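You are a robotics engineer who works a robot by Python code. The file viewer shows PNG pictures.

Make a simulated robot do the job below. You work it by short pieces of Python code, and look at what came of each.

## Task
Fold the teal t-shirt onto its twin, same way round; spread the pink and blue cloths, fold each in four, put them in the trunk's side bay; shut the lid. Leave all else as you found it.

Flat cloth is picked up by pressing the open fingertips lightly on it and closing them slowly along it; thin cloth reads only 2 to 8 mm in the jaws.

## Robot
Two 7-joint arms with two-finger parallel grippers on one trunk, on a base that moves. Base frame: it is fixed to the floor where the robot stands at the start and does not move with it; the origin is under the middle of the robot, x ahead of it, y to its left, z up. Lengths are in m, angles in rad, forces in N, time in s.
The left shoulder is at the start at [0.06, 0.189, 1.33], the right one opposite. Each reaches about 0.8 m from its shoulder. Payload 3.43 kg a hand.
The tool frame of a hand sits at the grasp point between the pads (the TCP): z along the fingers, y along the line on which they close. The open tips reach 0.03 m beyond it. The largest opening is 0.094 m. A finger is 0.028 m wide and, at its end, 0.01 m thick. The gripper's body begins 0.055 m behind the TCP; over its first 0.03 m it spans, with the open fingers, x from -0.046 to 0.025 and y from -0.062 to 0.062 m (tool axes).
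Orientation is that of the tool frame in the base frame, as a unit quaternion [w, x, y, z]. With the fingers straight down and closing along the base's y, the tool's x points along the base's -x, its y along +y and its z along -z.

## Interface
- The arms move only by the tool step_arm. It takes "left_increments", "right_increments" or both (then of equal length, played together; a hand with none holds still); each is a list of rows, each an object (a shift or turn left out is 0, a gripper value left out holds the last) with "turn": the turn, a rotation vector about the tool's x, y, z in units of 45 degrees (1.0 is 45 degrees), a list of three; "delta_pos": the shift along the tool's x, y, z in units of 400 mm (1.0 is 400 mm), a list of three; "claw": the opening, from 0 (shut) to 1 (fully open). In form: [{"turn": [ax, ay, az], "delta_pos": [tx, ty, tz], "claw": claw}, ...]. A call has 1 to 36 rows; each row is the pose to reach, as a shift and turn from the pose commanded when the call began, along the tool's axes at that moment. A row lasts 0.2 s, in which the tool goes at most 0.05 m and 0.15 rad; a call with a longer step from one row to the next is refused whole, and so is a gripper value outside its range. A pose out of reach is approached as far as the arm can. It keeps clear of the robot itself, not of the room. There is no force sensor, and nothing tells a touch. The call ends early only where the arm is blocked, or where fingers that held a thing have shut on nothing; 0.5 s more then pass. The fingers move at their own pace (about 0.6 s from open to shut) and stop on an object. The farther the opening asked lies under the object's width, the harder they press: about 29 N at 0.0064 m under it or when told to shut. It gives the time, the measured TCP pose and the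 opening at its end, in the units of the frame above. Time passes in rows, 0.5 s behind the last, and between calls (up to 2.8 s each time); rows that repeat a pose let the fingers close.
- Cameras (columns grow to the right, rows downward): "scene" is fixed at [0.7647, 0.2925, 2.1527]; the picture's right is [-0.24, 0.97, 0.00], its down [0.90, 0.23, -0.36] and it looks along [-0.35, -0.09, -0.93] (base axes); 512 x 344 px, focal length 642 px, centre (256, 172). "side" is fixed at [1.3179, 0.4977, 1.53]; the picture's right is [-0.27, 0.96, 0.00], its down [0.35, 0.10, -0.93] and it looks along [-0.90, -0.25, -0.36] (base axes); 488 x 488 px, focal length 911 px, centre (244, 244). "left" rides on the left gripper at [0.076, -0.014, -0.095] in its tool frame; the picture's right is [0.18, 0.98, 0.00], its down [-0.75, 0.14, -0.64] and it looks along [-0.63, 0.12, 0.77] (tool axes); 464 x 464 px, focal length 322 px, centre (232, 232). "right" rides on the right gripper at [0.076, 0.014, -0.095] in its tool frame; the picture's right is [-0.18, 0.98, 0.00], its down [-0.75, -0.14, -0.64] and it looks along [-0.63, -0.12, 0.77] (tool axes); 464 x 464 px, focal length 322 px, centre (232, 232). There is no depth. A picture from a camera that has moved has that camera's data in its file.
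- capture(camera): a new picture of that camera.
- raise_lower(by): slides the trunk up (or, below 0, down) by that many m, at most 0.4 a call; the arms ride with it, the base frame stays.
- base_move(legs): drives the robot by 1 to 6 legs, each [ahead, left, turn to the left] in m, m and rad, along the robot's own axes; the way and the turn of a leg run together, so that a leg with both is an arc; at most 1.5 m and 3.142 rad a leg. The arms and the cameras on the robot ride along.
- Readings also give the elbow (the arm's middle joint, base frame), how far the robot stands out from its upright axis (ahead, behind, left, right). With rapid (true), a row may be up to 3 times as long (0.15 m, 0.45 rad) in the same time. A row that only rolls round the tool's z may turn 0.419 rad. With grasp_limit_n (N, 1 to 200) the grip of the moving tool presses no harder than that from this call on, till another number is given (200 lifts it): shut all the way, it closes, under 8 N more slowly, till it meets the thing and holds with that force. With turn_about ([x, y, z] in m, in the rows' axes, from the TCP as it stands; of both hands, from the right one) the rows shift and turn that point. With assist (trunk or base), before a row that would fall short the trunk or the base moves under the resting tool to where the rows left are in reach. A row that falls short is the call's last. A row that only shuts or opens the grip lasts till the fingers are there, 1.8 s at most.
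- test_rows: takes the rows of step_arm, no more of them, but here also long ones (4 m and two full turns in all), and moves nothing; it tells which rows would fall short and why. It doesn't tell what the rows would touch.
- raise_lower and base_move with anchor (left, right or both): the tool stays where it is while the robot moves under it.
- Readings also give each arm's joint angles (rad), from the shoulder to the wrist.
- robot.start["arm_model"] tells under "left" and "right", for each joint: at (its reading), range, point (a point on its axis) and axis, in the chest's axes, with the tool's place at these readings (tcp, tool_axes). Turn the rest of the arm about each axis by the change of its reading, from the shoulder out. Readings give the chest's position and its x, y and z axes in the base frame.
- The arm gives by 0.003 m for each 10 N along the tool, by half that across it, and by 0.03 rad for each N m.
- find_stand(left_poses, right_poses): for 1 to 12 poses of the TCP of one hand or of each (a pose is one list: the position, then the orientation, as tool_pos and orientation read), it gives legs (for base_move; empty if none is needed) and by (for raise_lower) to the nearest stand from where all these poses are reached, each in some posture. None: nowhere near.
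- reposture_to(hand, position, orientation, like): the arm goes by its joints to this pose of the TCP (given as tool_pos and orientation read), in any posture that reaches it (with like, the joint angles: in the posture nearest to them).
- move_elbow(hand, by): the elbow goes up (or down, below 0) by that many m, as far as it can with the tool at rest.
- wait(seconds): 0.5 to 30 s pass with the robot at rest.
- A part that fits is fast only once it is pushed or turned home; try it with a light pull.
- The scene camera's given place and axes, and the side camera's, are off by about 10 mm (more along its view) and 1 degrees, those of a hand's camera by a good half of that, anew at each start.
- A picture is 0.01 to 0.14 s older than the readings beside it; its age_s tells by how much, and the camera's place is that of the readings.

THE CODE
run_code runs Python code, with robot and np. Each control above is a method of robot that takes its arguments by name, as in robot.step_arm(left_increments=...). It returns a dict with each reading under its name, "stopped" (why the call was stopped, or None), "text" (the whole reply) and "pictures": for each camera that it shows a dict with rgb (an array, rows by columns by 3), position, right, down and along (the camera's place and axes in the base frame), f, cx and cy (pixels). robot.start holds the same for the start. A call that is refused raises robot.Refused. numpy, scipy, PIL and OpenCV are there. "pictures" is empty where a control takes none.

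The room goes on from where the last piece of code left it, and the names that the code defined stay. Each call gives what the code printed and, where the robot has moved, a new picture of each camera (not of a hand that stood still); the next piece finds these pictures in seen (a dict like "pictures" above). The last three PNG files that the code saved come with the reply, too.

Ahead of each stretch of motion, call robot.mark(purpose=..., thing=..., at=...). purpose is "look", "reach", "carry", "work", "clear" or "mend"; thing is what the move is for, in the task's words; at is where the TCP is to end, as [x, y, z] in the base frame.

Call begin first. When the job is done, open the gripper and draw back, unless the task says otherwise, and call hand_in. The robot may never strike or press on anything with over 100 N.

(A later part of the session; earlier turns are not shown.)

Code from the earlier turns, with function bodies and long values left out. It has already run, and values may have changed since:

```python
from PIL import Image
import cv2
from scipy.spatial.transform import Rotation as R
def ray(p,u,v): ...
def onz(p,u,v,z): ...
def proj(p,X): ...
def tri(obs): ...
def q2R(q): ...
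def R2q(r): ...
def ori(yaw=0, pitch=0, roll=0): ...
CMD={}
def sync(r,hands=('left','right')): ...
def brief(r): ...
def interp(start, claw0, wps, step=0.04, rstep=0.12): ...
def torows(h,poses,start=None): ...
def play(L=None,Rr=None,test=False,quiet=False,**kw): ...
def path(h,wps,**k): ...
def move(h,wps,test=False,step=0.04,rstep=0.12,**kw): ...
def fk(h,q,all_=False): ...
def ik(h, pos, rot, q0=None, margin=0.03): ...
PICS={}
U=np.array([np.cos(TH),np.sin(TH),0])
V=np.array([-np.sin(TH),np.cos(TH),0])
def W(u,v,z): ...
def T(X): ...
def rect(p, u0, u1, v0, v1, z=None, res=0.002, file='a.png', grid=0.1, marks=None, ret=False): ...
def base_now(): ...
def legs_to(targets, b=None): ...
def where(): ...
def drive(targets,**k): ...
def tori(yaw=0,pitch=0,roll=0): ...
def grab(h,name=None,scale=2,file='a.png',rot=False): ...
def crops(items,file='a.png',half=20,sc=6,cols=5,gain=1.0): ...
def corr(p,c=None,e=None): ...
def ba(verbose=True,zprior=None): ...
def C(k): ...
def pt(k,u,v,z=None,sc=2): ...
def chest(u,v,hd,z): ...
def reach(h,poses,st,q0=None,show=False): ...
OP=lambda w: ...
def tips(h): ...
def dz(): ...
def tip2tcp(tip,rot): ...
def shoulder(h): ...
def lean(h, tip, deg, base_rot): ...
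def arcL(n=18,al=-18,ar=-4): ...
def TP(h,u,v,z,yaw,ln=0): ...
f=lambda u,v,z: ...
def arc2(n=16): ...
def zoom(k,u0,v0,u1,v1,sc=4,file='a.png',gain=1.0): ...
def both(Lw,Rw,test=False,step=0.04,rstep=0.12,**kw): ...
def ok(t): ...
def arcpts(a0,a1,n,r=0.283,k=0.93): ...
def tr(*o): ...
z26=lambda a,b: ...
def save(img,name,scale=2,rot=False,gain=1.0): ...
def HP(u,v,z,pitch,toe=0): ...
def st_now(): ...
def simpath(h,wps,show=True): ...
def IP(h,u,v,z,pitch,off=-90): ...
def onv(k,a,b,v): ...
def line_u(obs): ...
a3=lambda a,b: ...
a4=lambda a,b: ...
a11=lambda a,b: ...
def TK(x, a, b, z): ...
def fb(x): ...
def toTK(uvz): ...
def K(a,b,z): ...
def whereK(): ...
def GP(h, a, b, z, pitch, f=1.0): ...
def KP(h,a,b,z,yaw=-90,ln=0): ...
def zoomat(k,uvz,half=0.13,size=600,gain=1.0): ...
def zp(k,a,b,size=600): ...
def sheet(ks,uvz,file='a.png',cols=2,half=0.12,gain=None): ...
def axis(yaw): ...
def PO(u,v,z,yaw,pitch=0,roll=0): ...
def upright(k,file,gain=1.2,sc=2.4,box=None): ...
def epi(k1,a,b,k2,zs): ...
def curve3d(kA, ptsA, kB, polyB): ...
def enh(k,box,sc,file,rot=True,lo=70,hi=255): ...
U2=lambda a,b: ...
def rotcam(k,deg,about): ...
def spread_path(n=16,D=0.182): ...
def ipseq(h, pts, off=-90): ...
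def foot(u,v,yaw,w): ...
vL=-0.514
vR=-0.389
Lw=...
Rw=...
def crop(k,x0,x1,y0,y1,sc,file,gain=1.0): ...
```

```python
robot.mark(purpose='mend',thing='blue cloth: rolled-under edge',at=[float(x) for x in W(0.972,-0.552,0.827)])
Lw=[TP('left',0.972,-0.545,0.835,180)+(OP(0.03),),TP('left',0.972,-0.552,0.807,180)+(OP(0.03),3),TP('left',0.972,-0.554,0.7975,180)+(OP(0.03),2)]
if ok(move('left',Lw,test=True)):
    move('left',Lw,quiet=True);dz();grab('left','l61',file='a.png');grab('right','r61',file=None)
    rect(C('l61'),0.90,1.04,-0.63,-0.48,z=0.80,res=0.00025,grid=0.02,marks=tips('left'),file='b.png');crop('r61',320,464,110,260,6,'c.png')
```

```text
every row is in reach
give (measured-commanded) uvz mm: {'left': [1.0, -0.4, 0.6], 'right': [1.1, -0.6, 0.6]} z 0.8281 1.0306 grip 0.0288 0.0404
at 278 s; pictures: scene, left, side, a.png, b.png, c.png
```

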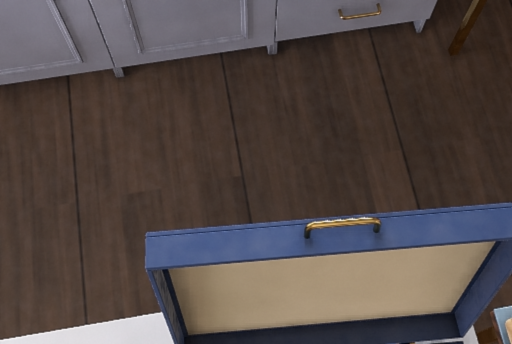

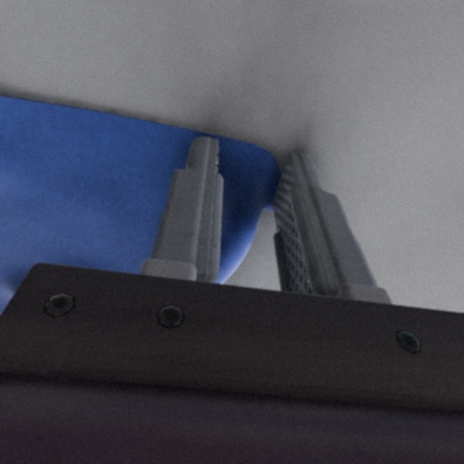

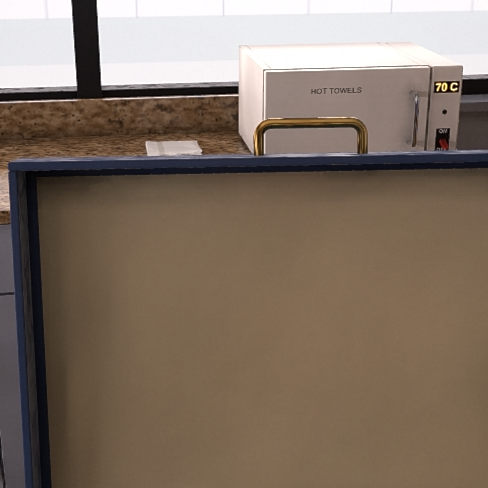

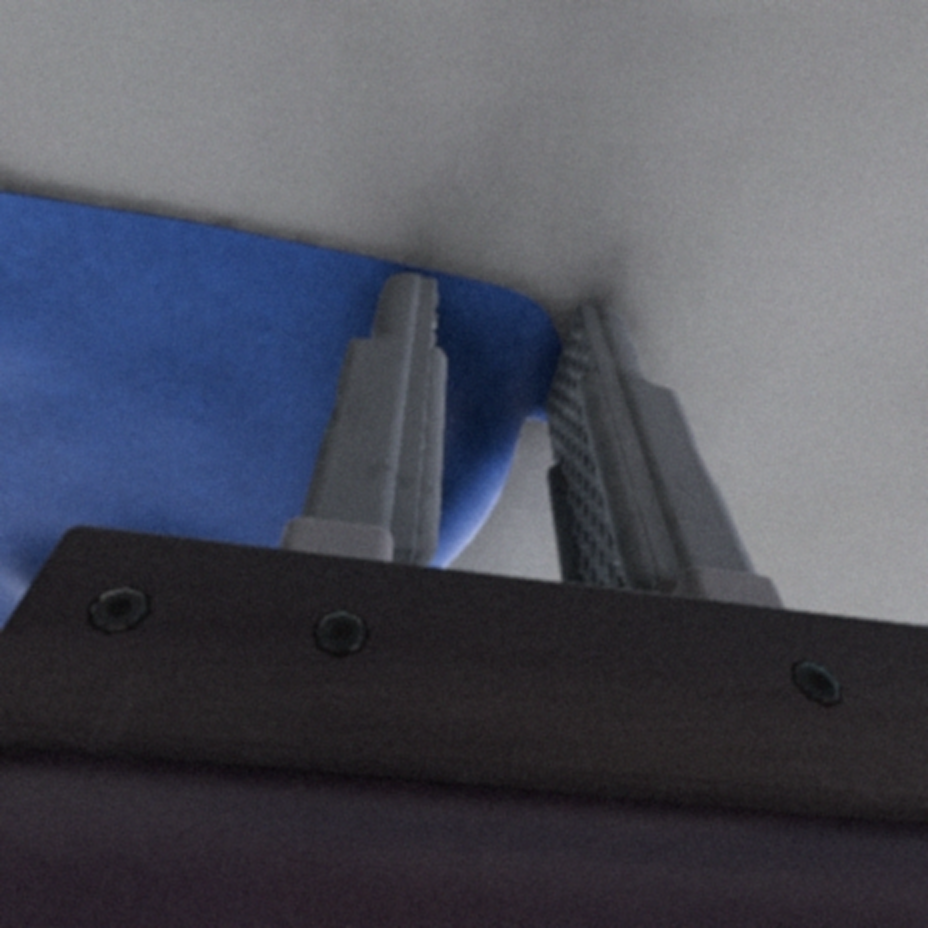

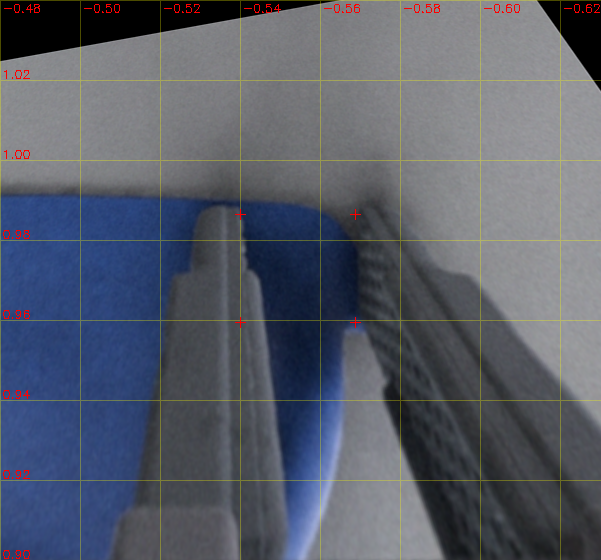

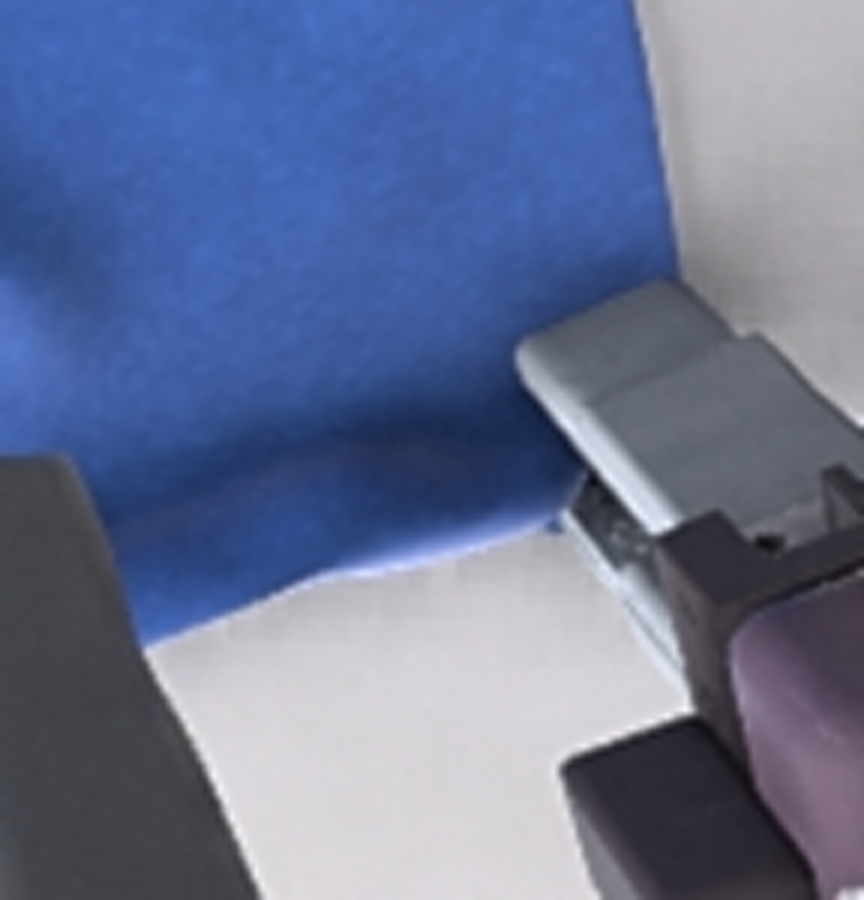

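```python
robot.mark(purpose='mend',thing='blue cloth: rolled-under edge',at=[float(x) for x in W(1.022,-0.585,0.827)])
p0,r0=CMD['left'];piv=W(0.972,-0.554-0.017,0.7975)
Q=R.from_rotvec(U*np.radians(5))
p1=piv+Q.apply(p0-piv)+np.array([0,0,-0.0013]);r1=Q*r0
Lw=[(p1,r1,None,2),(p1+U*0.022-V*0.016,r1,None,4),(p1+U*0.05-V*0.028,r1,None,4)]
move('left',Lw,quiet=True);dz();grab('left','l62',file='a.png');grab('right','r62',file=None)
rect(C('r62'),0.70,1.08,-0.68,-0.28,z=0.80,res=0.0005,grid=0.05,file='b.png')
```

```text
give (measured-commanded) uvz mm: {'left': [-0.3, 0.2, 2.2], 'right': [1.2, -1.1, 0.6]} z 0.8298 1.0306 grip 0.0288 0.0404
at 281 s; pictures: scene, left, side, a.png, b.png
```

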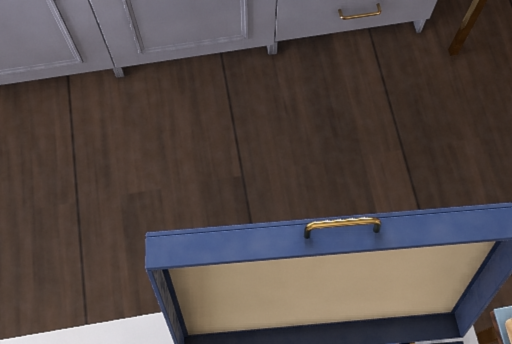

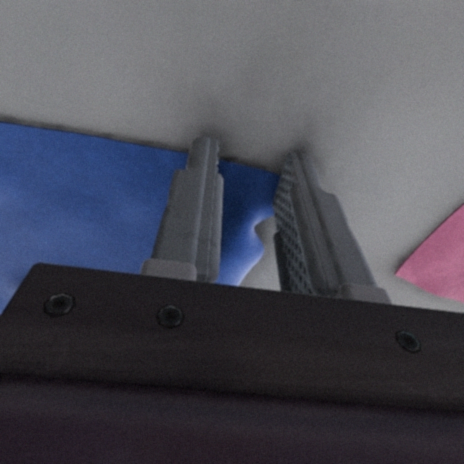

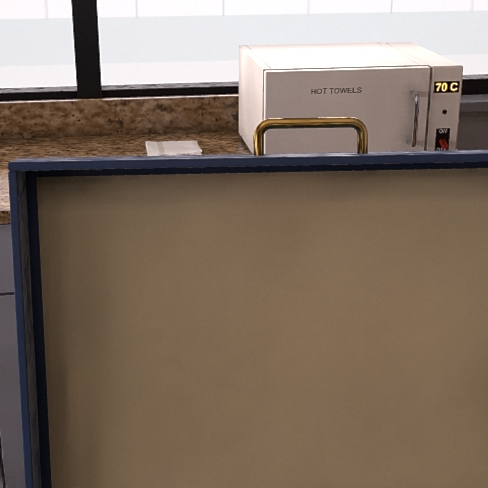

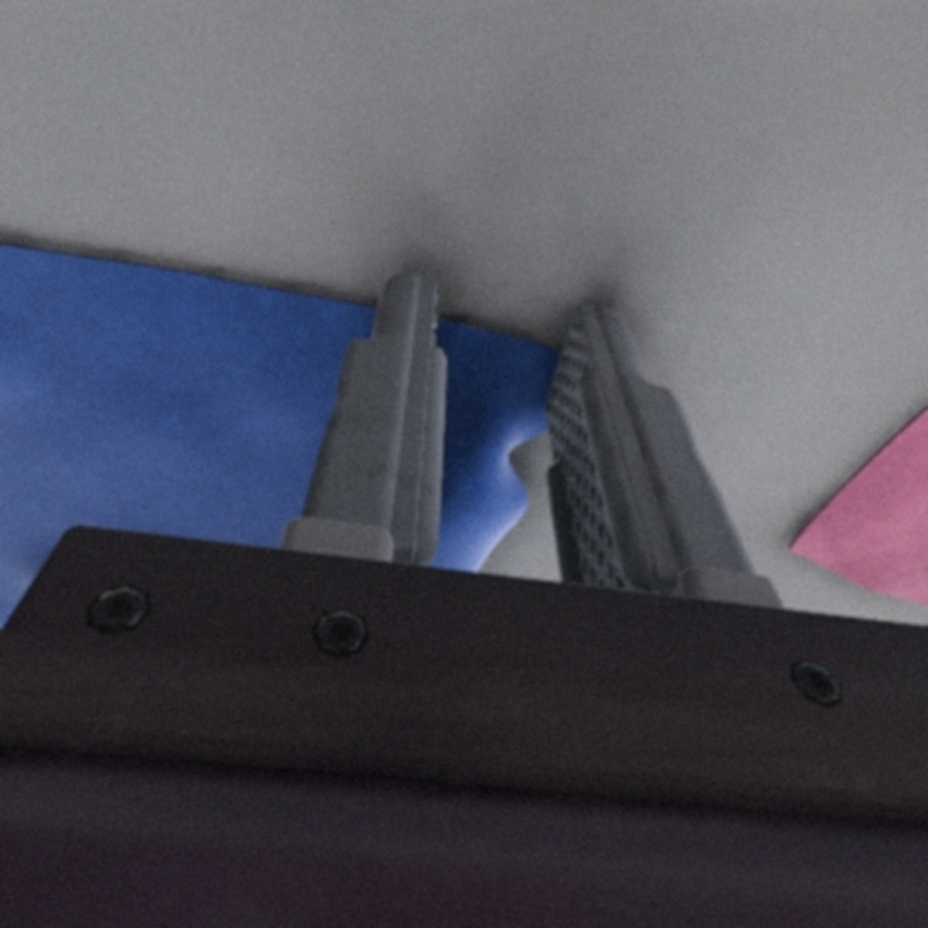

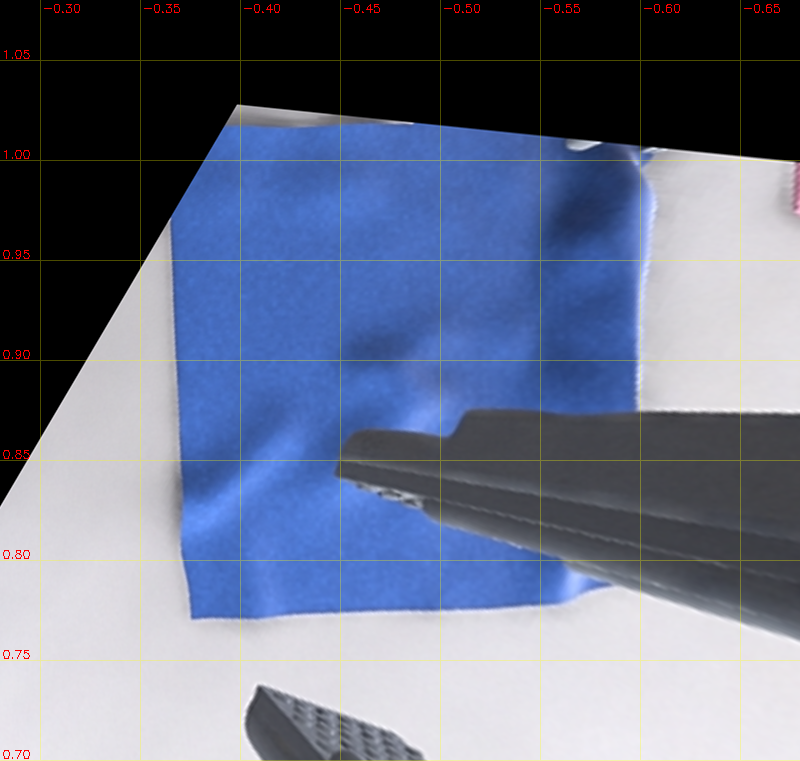

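```python
robot.mark(purpose='clear',thing='blue cloth',at=[float(x) for x in W(1.03,-0.56,1.01)])
p,r_=CMD['left']
Lw=[(p+np.array([0,0,0.012]),r_,None,2),TP('left',1.025,-0.575,0.86,180)+(OP(0.034),),TP('left',1.02,-0.57,0.97,170)+(OP(0.034),)]
move('left',Lw,quiet=True);grab('left','l63',file='c.png');grab('right','r63',file=None)
rect(C('l63'),0.70,1.08,-0.68,-0.28,z=0.80,res=0.0005,grid=0.05,file='a.png');rect(C('r63'),0.70,1.08,-0.68,-0.28,z=0.80,res=0.0005,grid=0.05,file='b.png')
```

```text
at 283 s; pictures: scene, left, side, c.png, a.png, b.png
```

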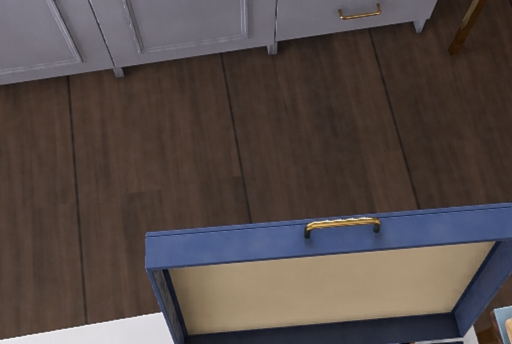

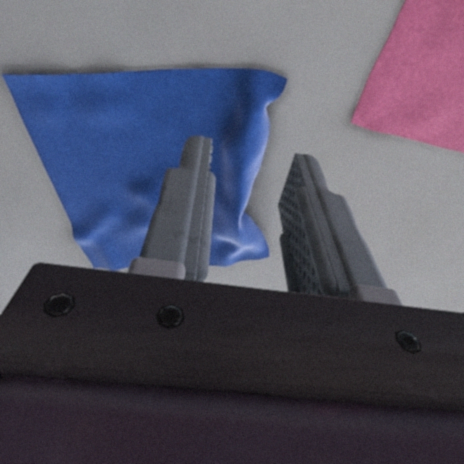

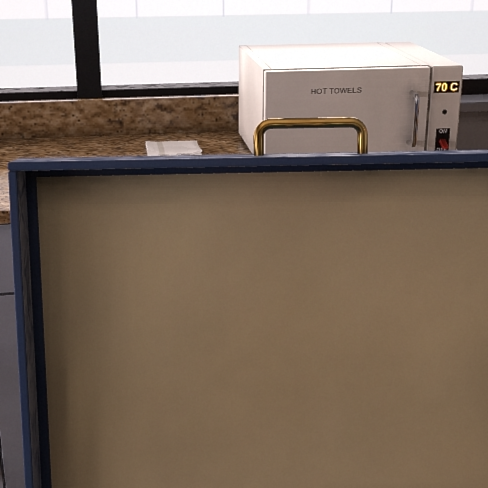

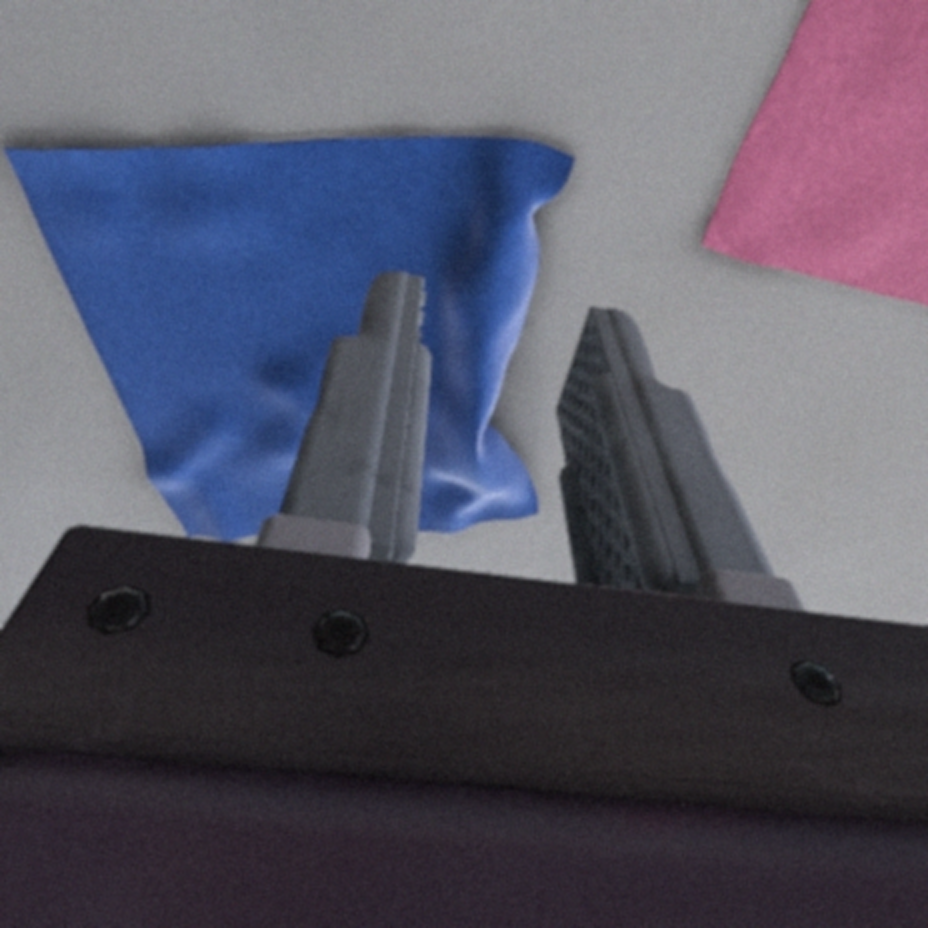

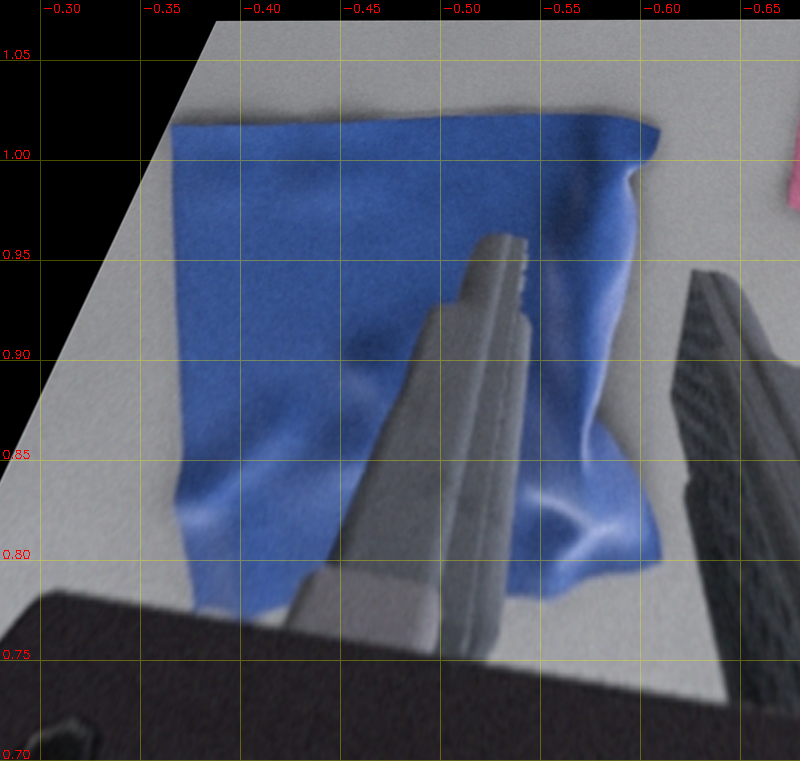

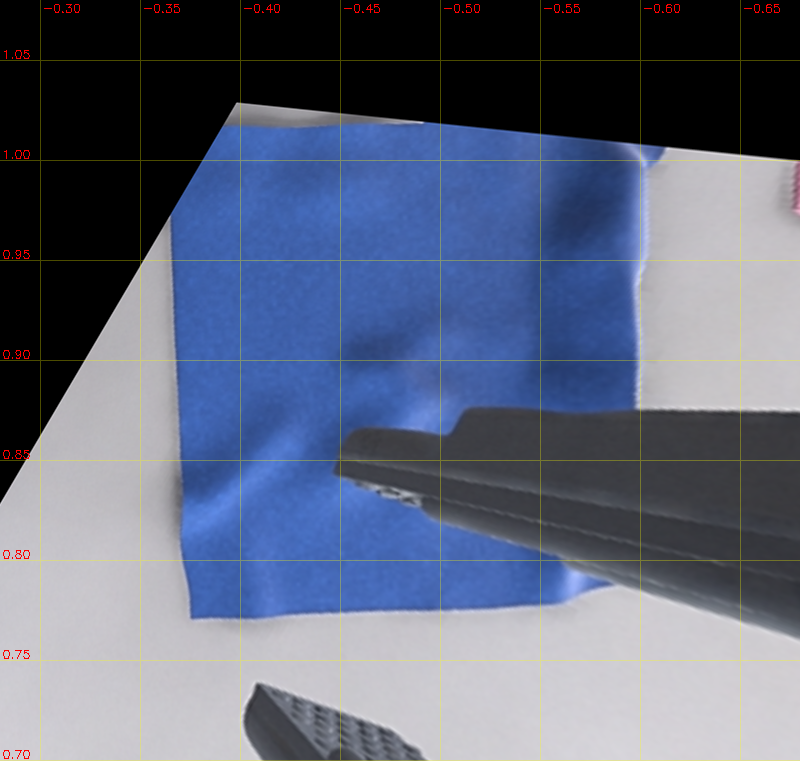

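```python
robot.mark(purpose='mend',thing='blue cloth: draw the left edge straight',at=[float(x) for x in W(0.808,-0.601,0.83)])
drive([(1.325,-0.53,180)])
Lw=[TP('left',1.009,-0.605,0.85,165)+(0.0,),TP('left',1.009,-0.600,0.825,165)+(0.0,2)]
Rw=[TP('right',0.808,-0.595,0.86,190)+(0.0,),TP('right',0.808,-0.601,0.828,190)+(0.0,2)]
if ok(both(Lw,Rw,test=True)):
    both(Lw,Rw,rstep=0.14);grab('left','l64',file=None);grab('right','r64',file=None)
    rect(C('l64'),0.93,1.07,-0.67,-0.53,z=0.80,res=0.00025,grid=0.02,marks=tips('left'),file='a.png')
    rect(C('r64'),0.75,0.89,-0.67,-0.53,z=0.80,res=0.00025,grid=0.02,marks=tips('right'),file='b.png')
```

```text
[[-0.007  0.147  0.006]]
None
base u,v,hd [ 1.331 -0.532] -180.0 chest z 1.2649
  left uvz [ 1.03   -0.7188  1.0001] grip 0.034
  right uvz [ 0.8486 -0.5011  1.0306] grip 0.0404
every row is in reach
t 287.5 stopped None base [1.4317, 0.0582, -2.721] chest z 1.2617
  left [1.1647, -0.136, 0.8542] [0.0, 0.997, 0.078, 0.001] grip 0.0 q [-0.429, 0.553, 1.243, 1.274, -0.003, 0.07, 0.166] cmd [ 1.166  -0.1357  0.855 ]
  right [0.9815, -0.2196, 0.8582] [0.0, 0.956, 0.295, 0.0] grip 0.0 q [-0.517, 1.482, 0.134, 0.754, -0.002, 0.768, 0.34] cmd [ 0.983  -0.2187  0.858 ]
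at 288 s; pictures: scene, right, left, side, a.png, b.png
```

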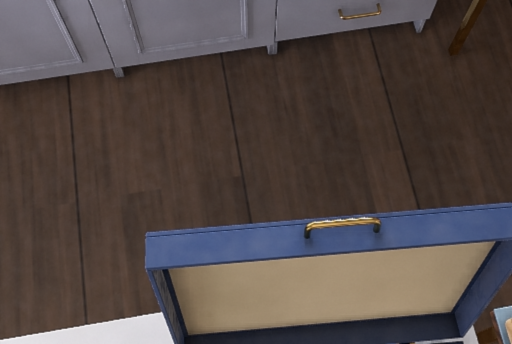

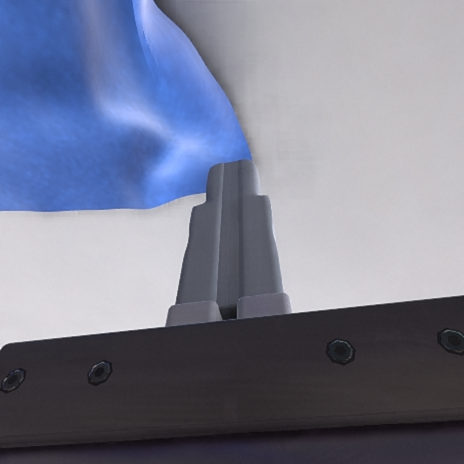

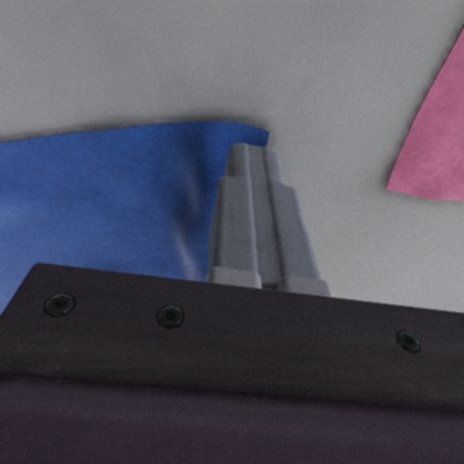

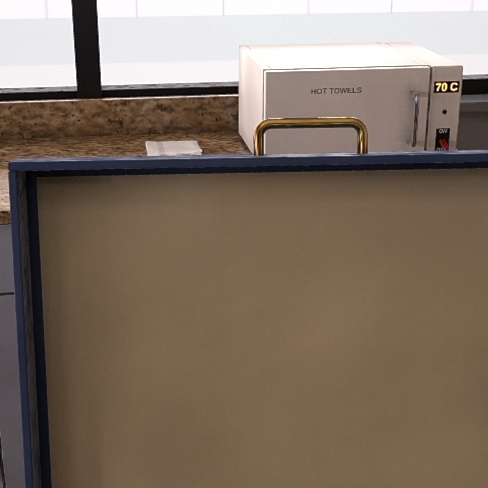

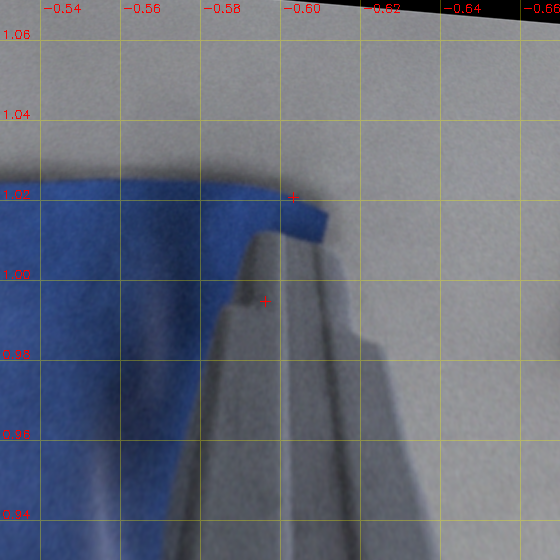

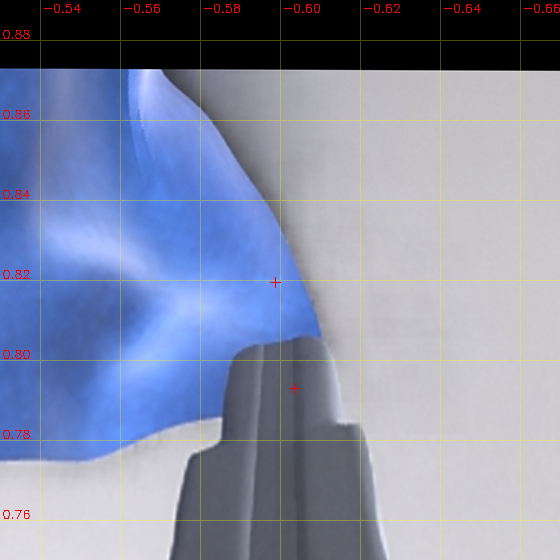

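```python
Lw=[TP('left',1.013,-0.602,0.7968,165)+(0.0,3),TP('left',1.022,-0.616,0.7968,188)+(0.0,6)]
Rw=[TP('right',0.804,-0.602,0.8008,190)+(0.0,3),TP('right',0.788,-0.626,0.8008,177)+(0.0,6)]
if ok(both(Lw,Rw,test=True)):
    both(Lw,Rw);dz();grab('left','l65',file='a.png');grab('right','r65',file='b.png')
```

```text
right hand would fall short: row 7, 8, 9 (row 7: joint 6 at its end (1 is at the shoulder); short by 0.004 m and 0.017 rad; the last pose is in reach with the trunk moved by -0.05 m; with assist the robot looks for a place from which the rows are in reach)
at 288 s; pictures: scene, side
```

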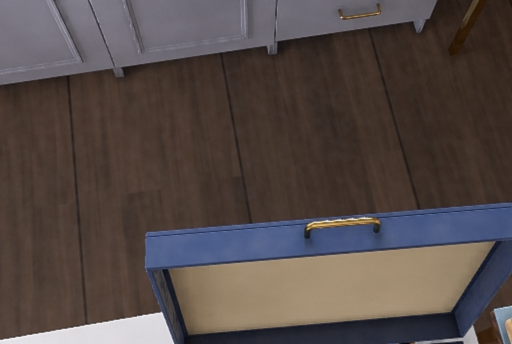

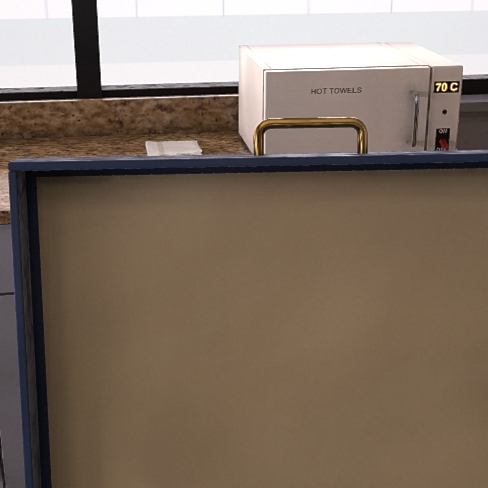

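```python
Lw=[TP('left',1.013,-0.602,0.7968,165)+(0.0,3),TP('left',1.025,-0.615,0.7968,188)+(0.0,6)]
Rw=[TP('right',0.801,-0.602,0.8016,190,5)+(0.0,3),TP('right',0.787,-0.624,0.8016,177,5)+(0.0,6)]
if ok(both(Lw,Rw,test=True)):
    both(Lw,Rw);dz();grab('left','l65',file='a.png');grab('right','r65',file='b.png')
```

```text
every row is in reach
t 290.2 stopped None base [1.4317, 0.0582, -2.721] chest z 1.2617
  left [1.1838, -0.1429, 0.8281] [0.0, 0.961, 0.278, -0.002] grip 0.0 q [-0.401, 0.628, 1.288, 1.229, 0.202, -0.007, 0.342] cmd [ 1.1868 -0.1429  0.8268]
  right [0.9741, -0.2461, 0.8336] [0.03, 0.982, 0.184, -0.032] grip 0.0 q [-0.534, 1.676, 0.033, 0.572, -0.003, 0.773, 0.586] cmd [ 0.9747 -0.2461  0.8315]
give (measured-commanded) uvz mm: {'left': [-2.7, 1.2, 1.3], 'right': [-0.5, 0.3, 2.1]} z 0.8281 0.8336 grip 0.0 0.0
at 290 s; pictures: scene, right, left, side, a.png, b.png
```

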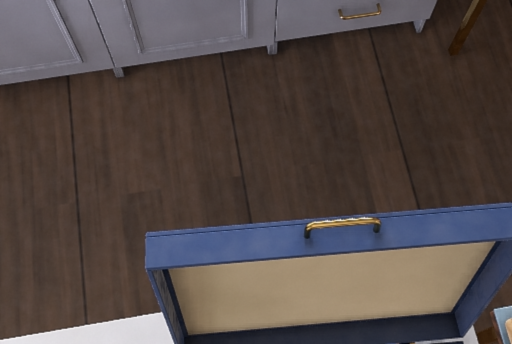

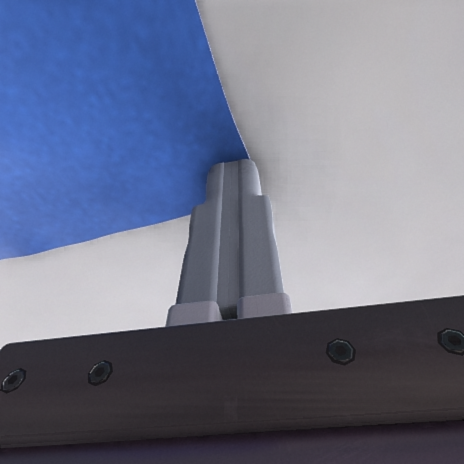

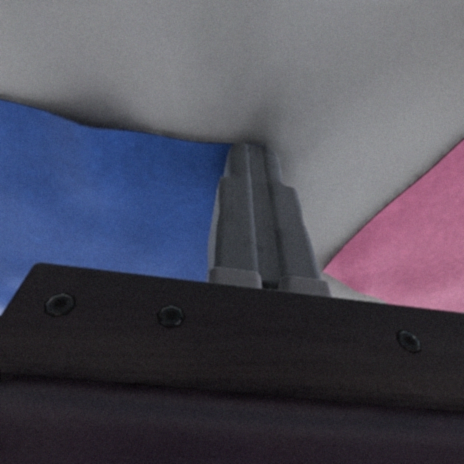

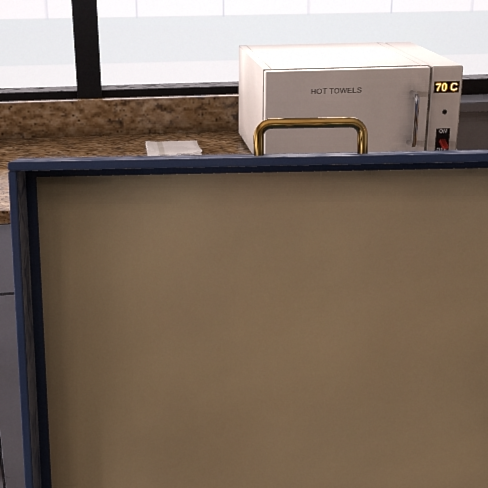

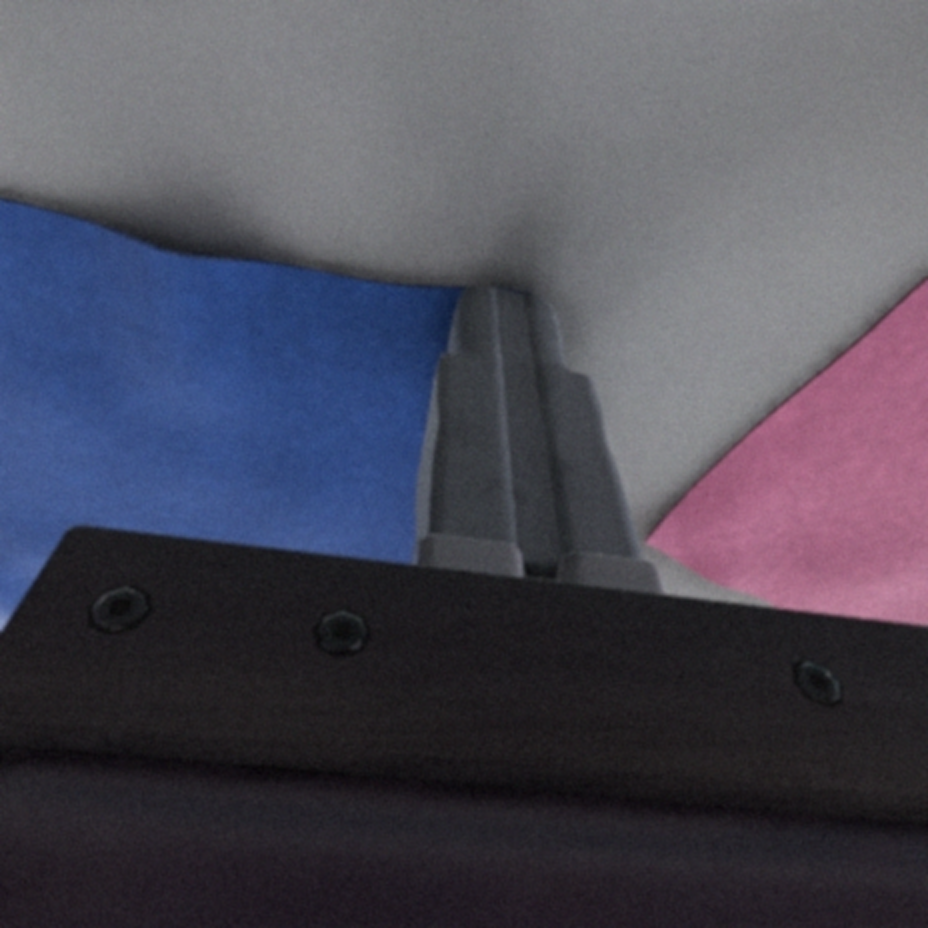

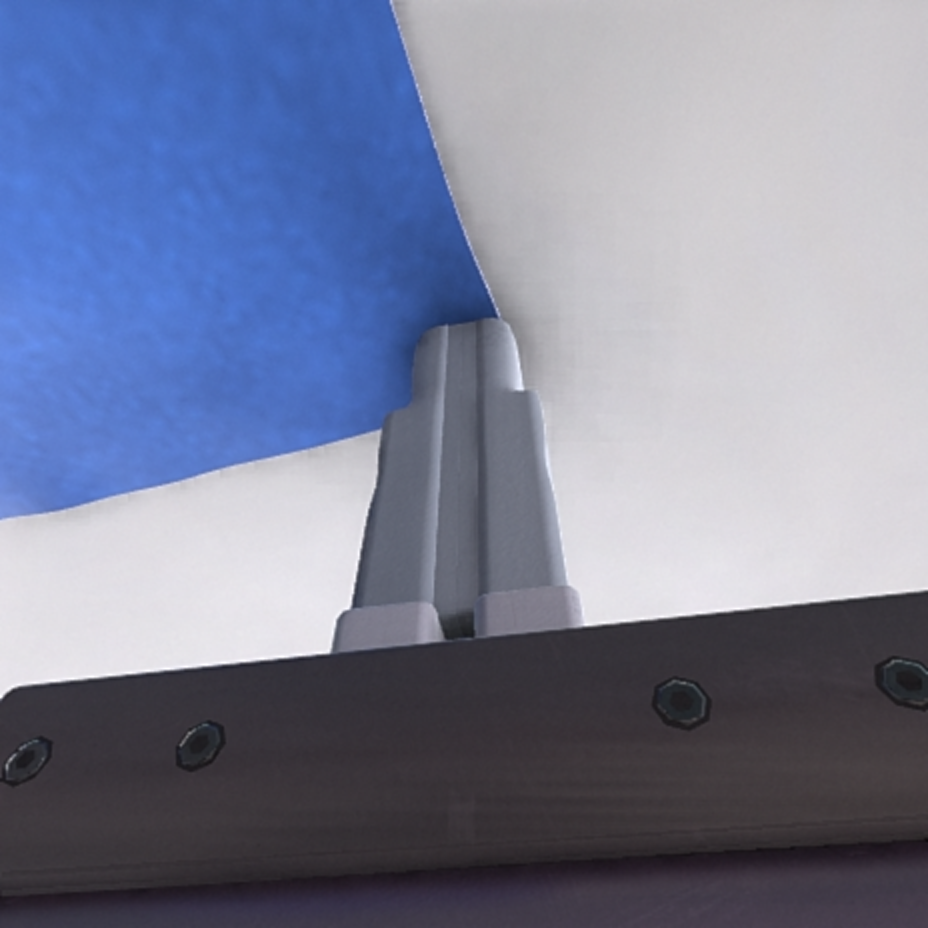

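```python
robot.mark(purpose='reach',thing='blue cloth, middles of two opposite edges',at=[float(x) for x in W(1.015,-0.497,0.98)])
Lw=[TP('left',1.021,-0.614,0.812,188)+(0.0,2),TP('left',1.015,-0.57,0.88,184)+(OP(0.02),),TP('left',1.01,-0.50,0.96,182)+(OP(0.036),)]
Rw=[TP('right',0.788,-0.624,0.817,177,5)+(0.0,2),TP('right',0.785,-0.57,0.87,180,3)+(OP(0.02),),TP('right',0.785,-0.50,0.92,182,0)+(OP(0.036),)]
if ok(both(Lw,Rw,test=True)):
    both(Lw,Rw);grab('left','l66',file='c.png');grab('right','r66',file=None)
    rect(C('l66'),0.70,1.08,-0.68,-0.28,z=0.80,res=0.0005,grid=0.05,file='a.png');rect(C('r66'),0.70,1.08,-0.68,-0.28,z=0.80,res=0.0005,grid=0.05,file='b.png')
```

```text
every row is in reach
t 293.7 stopped None base [1.4317, 0.0582, -2.721] chest z 1.2618
  left [1.1248, -0.0441, 0.9898] [0.001, 0.974, 0.226, -0.001] grip 0.036 q [-0.703, 0.428, 0.695, 1.721, -0.012, 0.297, 0.749] cmd [ 1.1261 -0.044   0.99  ]
  right [0.9194, -0.1364, 0.9499] [0.001, 0.975, 0.224, -0.001] grip 0.036 q [-0.321, 1.098, 0.241, 1.086, 0.002, 0.714, 0.288] cmd [ 0.9207 -0.1359  0.95  ]
at 294 s; pictures: scene, right, left, side, c.png, a.png, b.png
```

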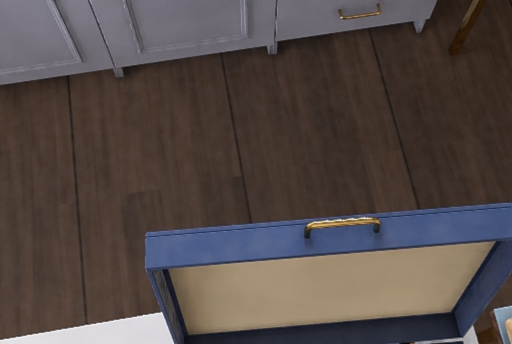

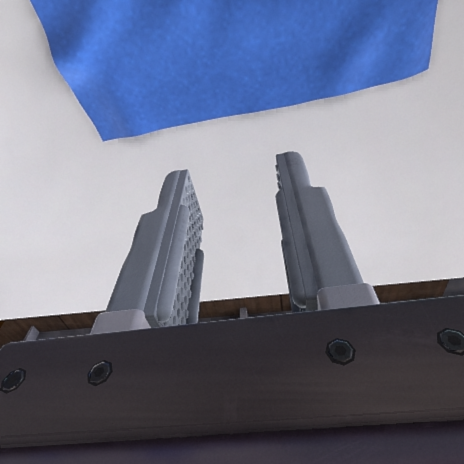

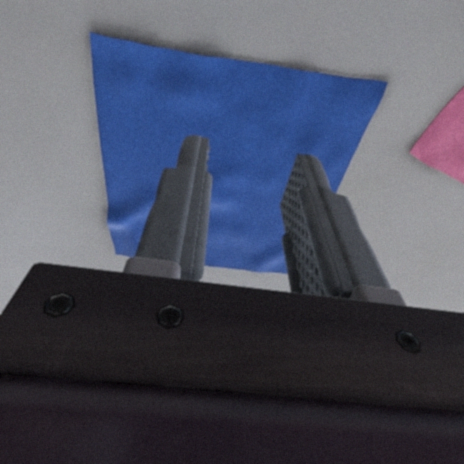

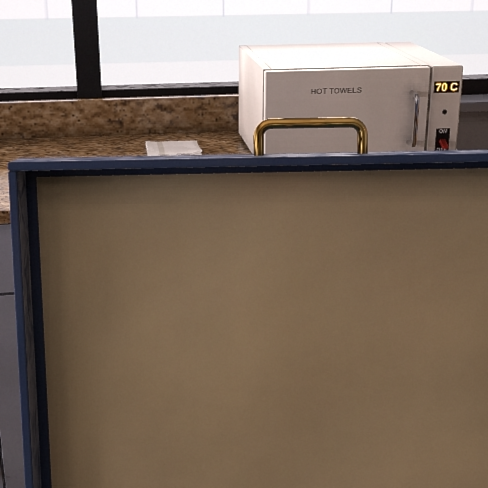

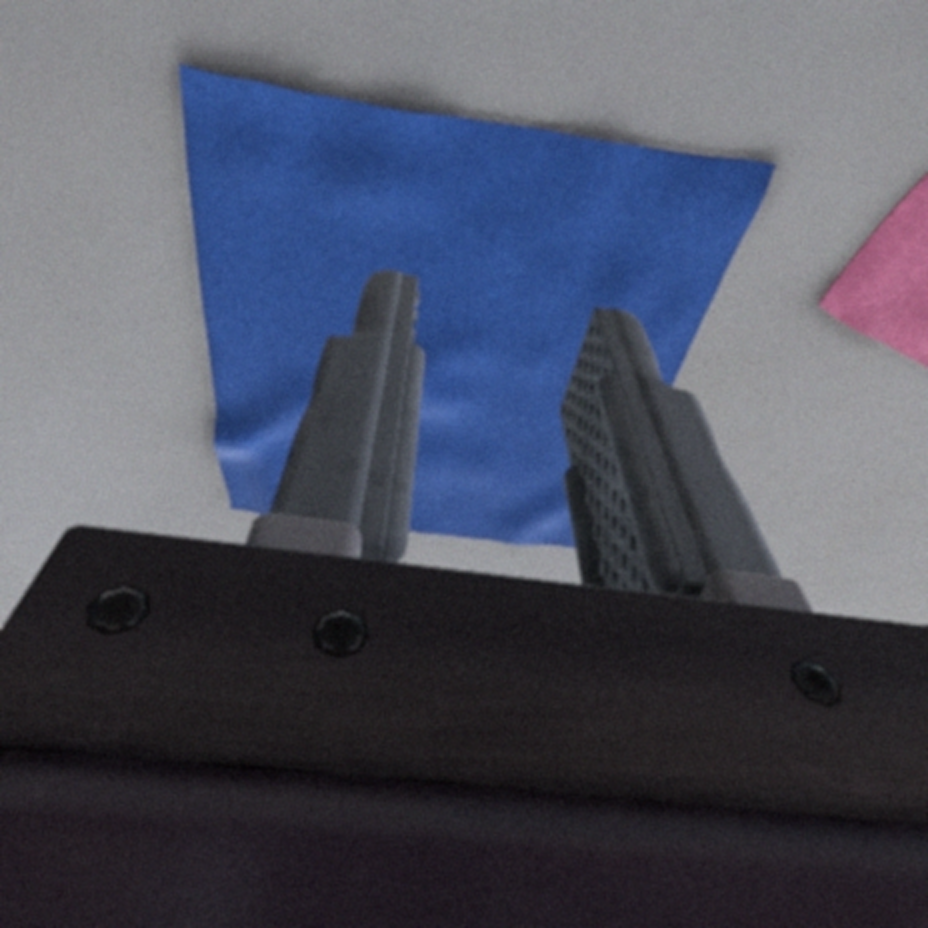

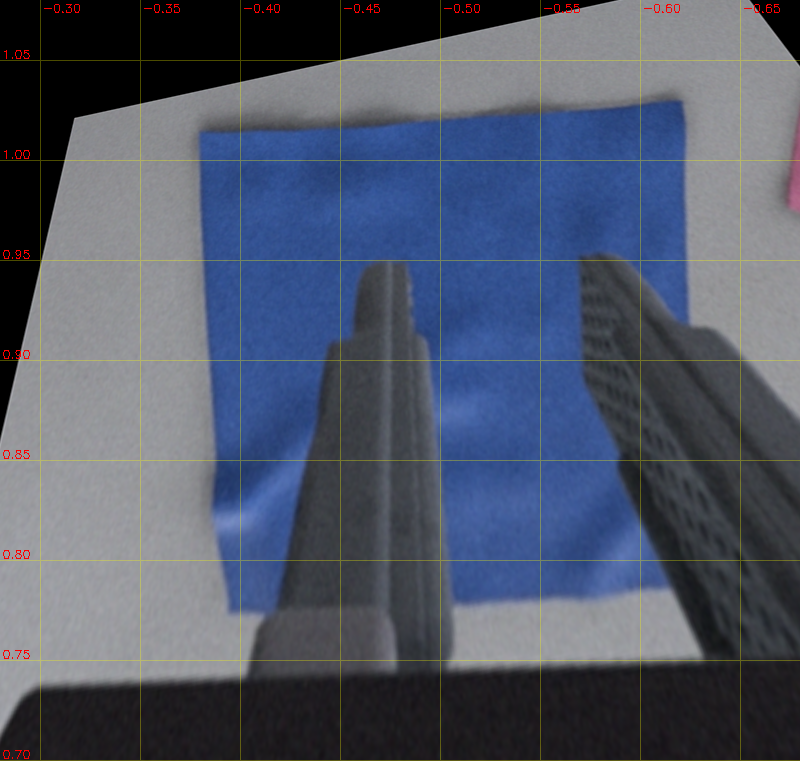

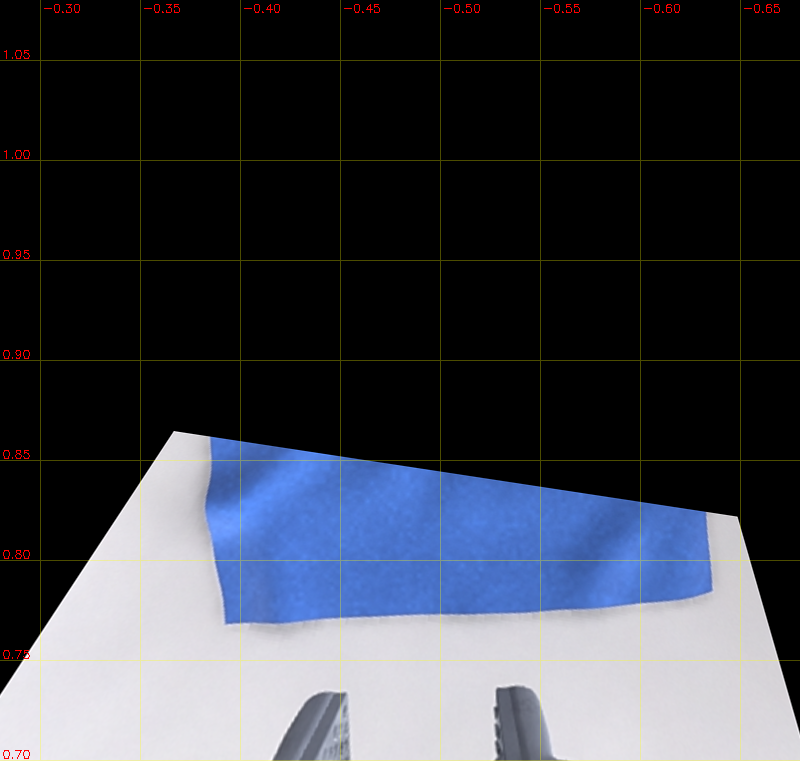

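```python
robot.mark(purpose='reach',thing='blue cloth, middles of two opposite edges',at=[float(x) for x in W(1.003,-0.5015,0.827)])
cL=np.array([1.003,-0.5015]);cR=np.array([0.790,-0.5135]);zL=0.7968;zR=0.8008;Y=183.2;w=OP(0.036)
Lw=[TP('left',*cL,0.815,Y)+(w,2),TP('left',*cL,zL,Y)+(w,3),TP('left',*cL,zL,Y)+(w,1),TP('left',*cL,zL,Y)+(0.0,7)]
Rw=[TP('right',*cR,0.817,Y)+(w,2),TP('right',*cR,zR,Y)+(w,3),TP('right',*cR,zR,Y)+(w,1),TP('right',*cR,zR,Y)+(0.0,7)]
if ok(both(Lw,Rw,test=True)):
    both(Lw,Rw);dz();grab('left','l67',file='a.png');grab('right','r67',file='b.png')
```

```text
every row is in reach
t 300.8 stopped None base [1.4317, 0.0582, -2.721] chest z 1.2619
  left [1.1185, -0.0487, 0.8275] [0.0, 0.972, 0.234, 0.001] grip 0.0024 q [-0.682, 0.826, 1.025, 1.11, 0.009, 0.182, 0.726] cmd [ 1.1204 -0.0482  0.8268]
  right [0.9296, -0.147, 0.8327] [0.002, 0.972, 0.236, 0.0] grip 0.0024 q [-0.347, 1.703, -0.312, 1.114, 0.003, 0.634, 0.288] cmd [ 0.9308 -0.1462  0.8308]
give (measured-commanded) uvz mm: {'left': [-1.9, 0.3, 0.7], 'right': [-1.5, -0.3, 1.9]} z 0.8275 0.8327 grip 0.0024 0.0024
at 301 s; pictures: scene, right, left, side, a.png, b.png
```

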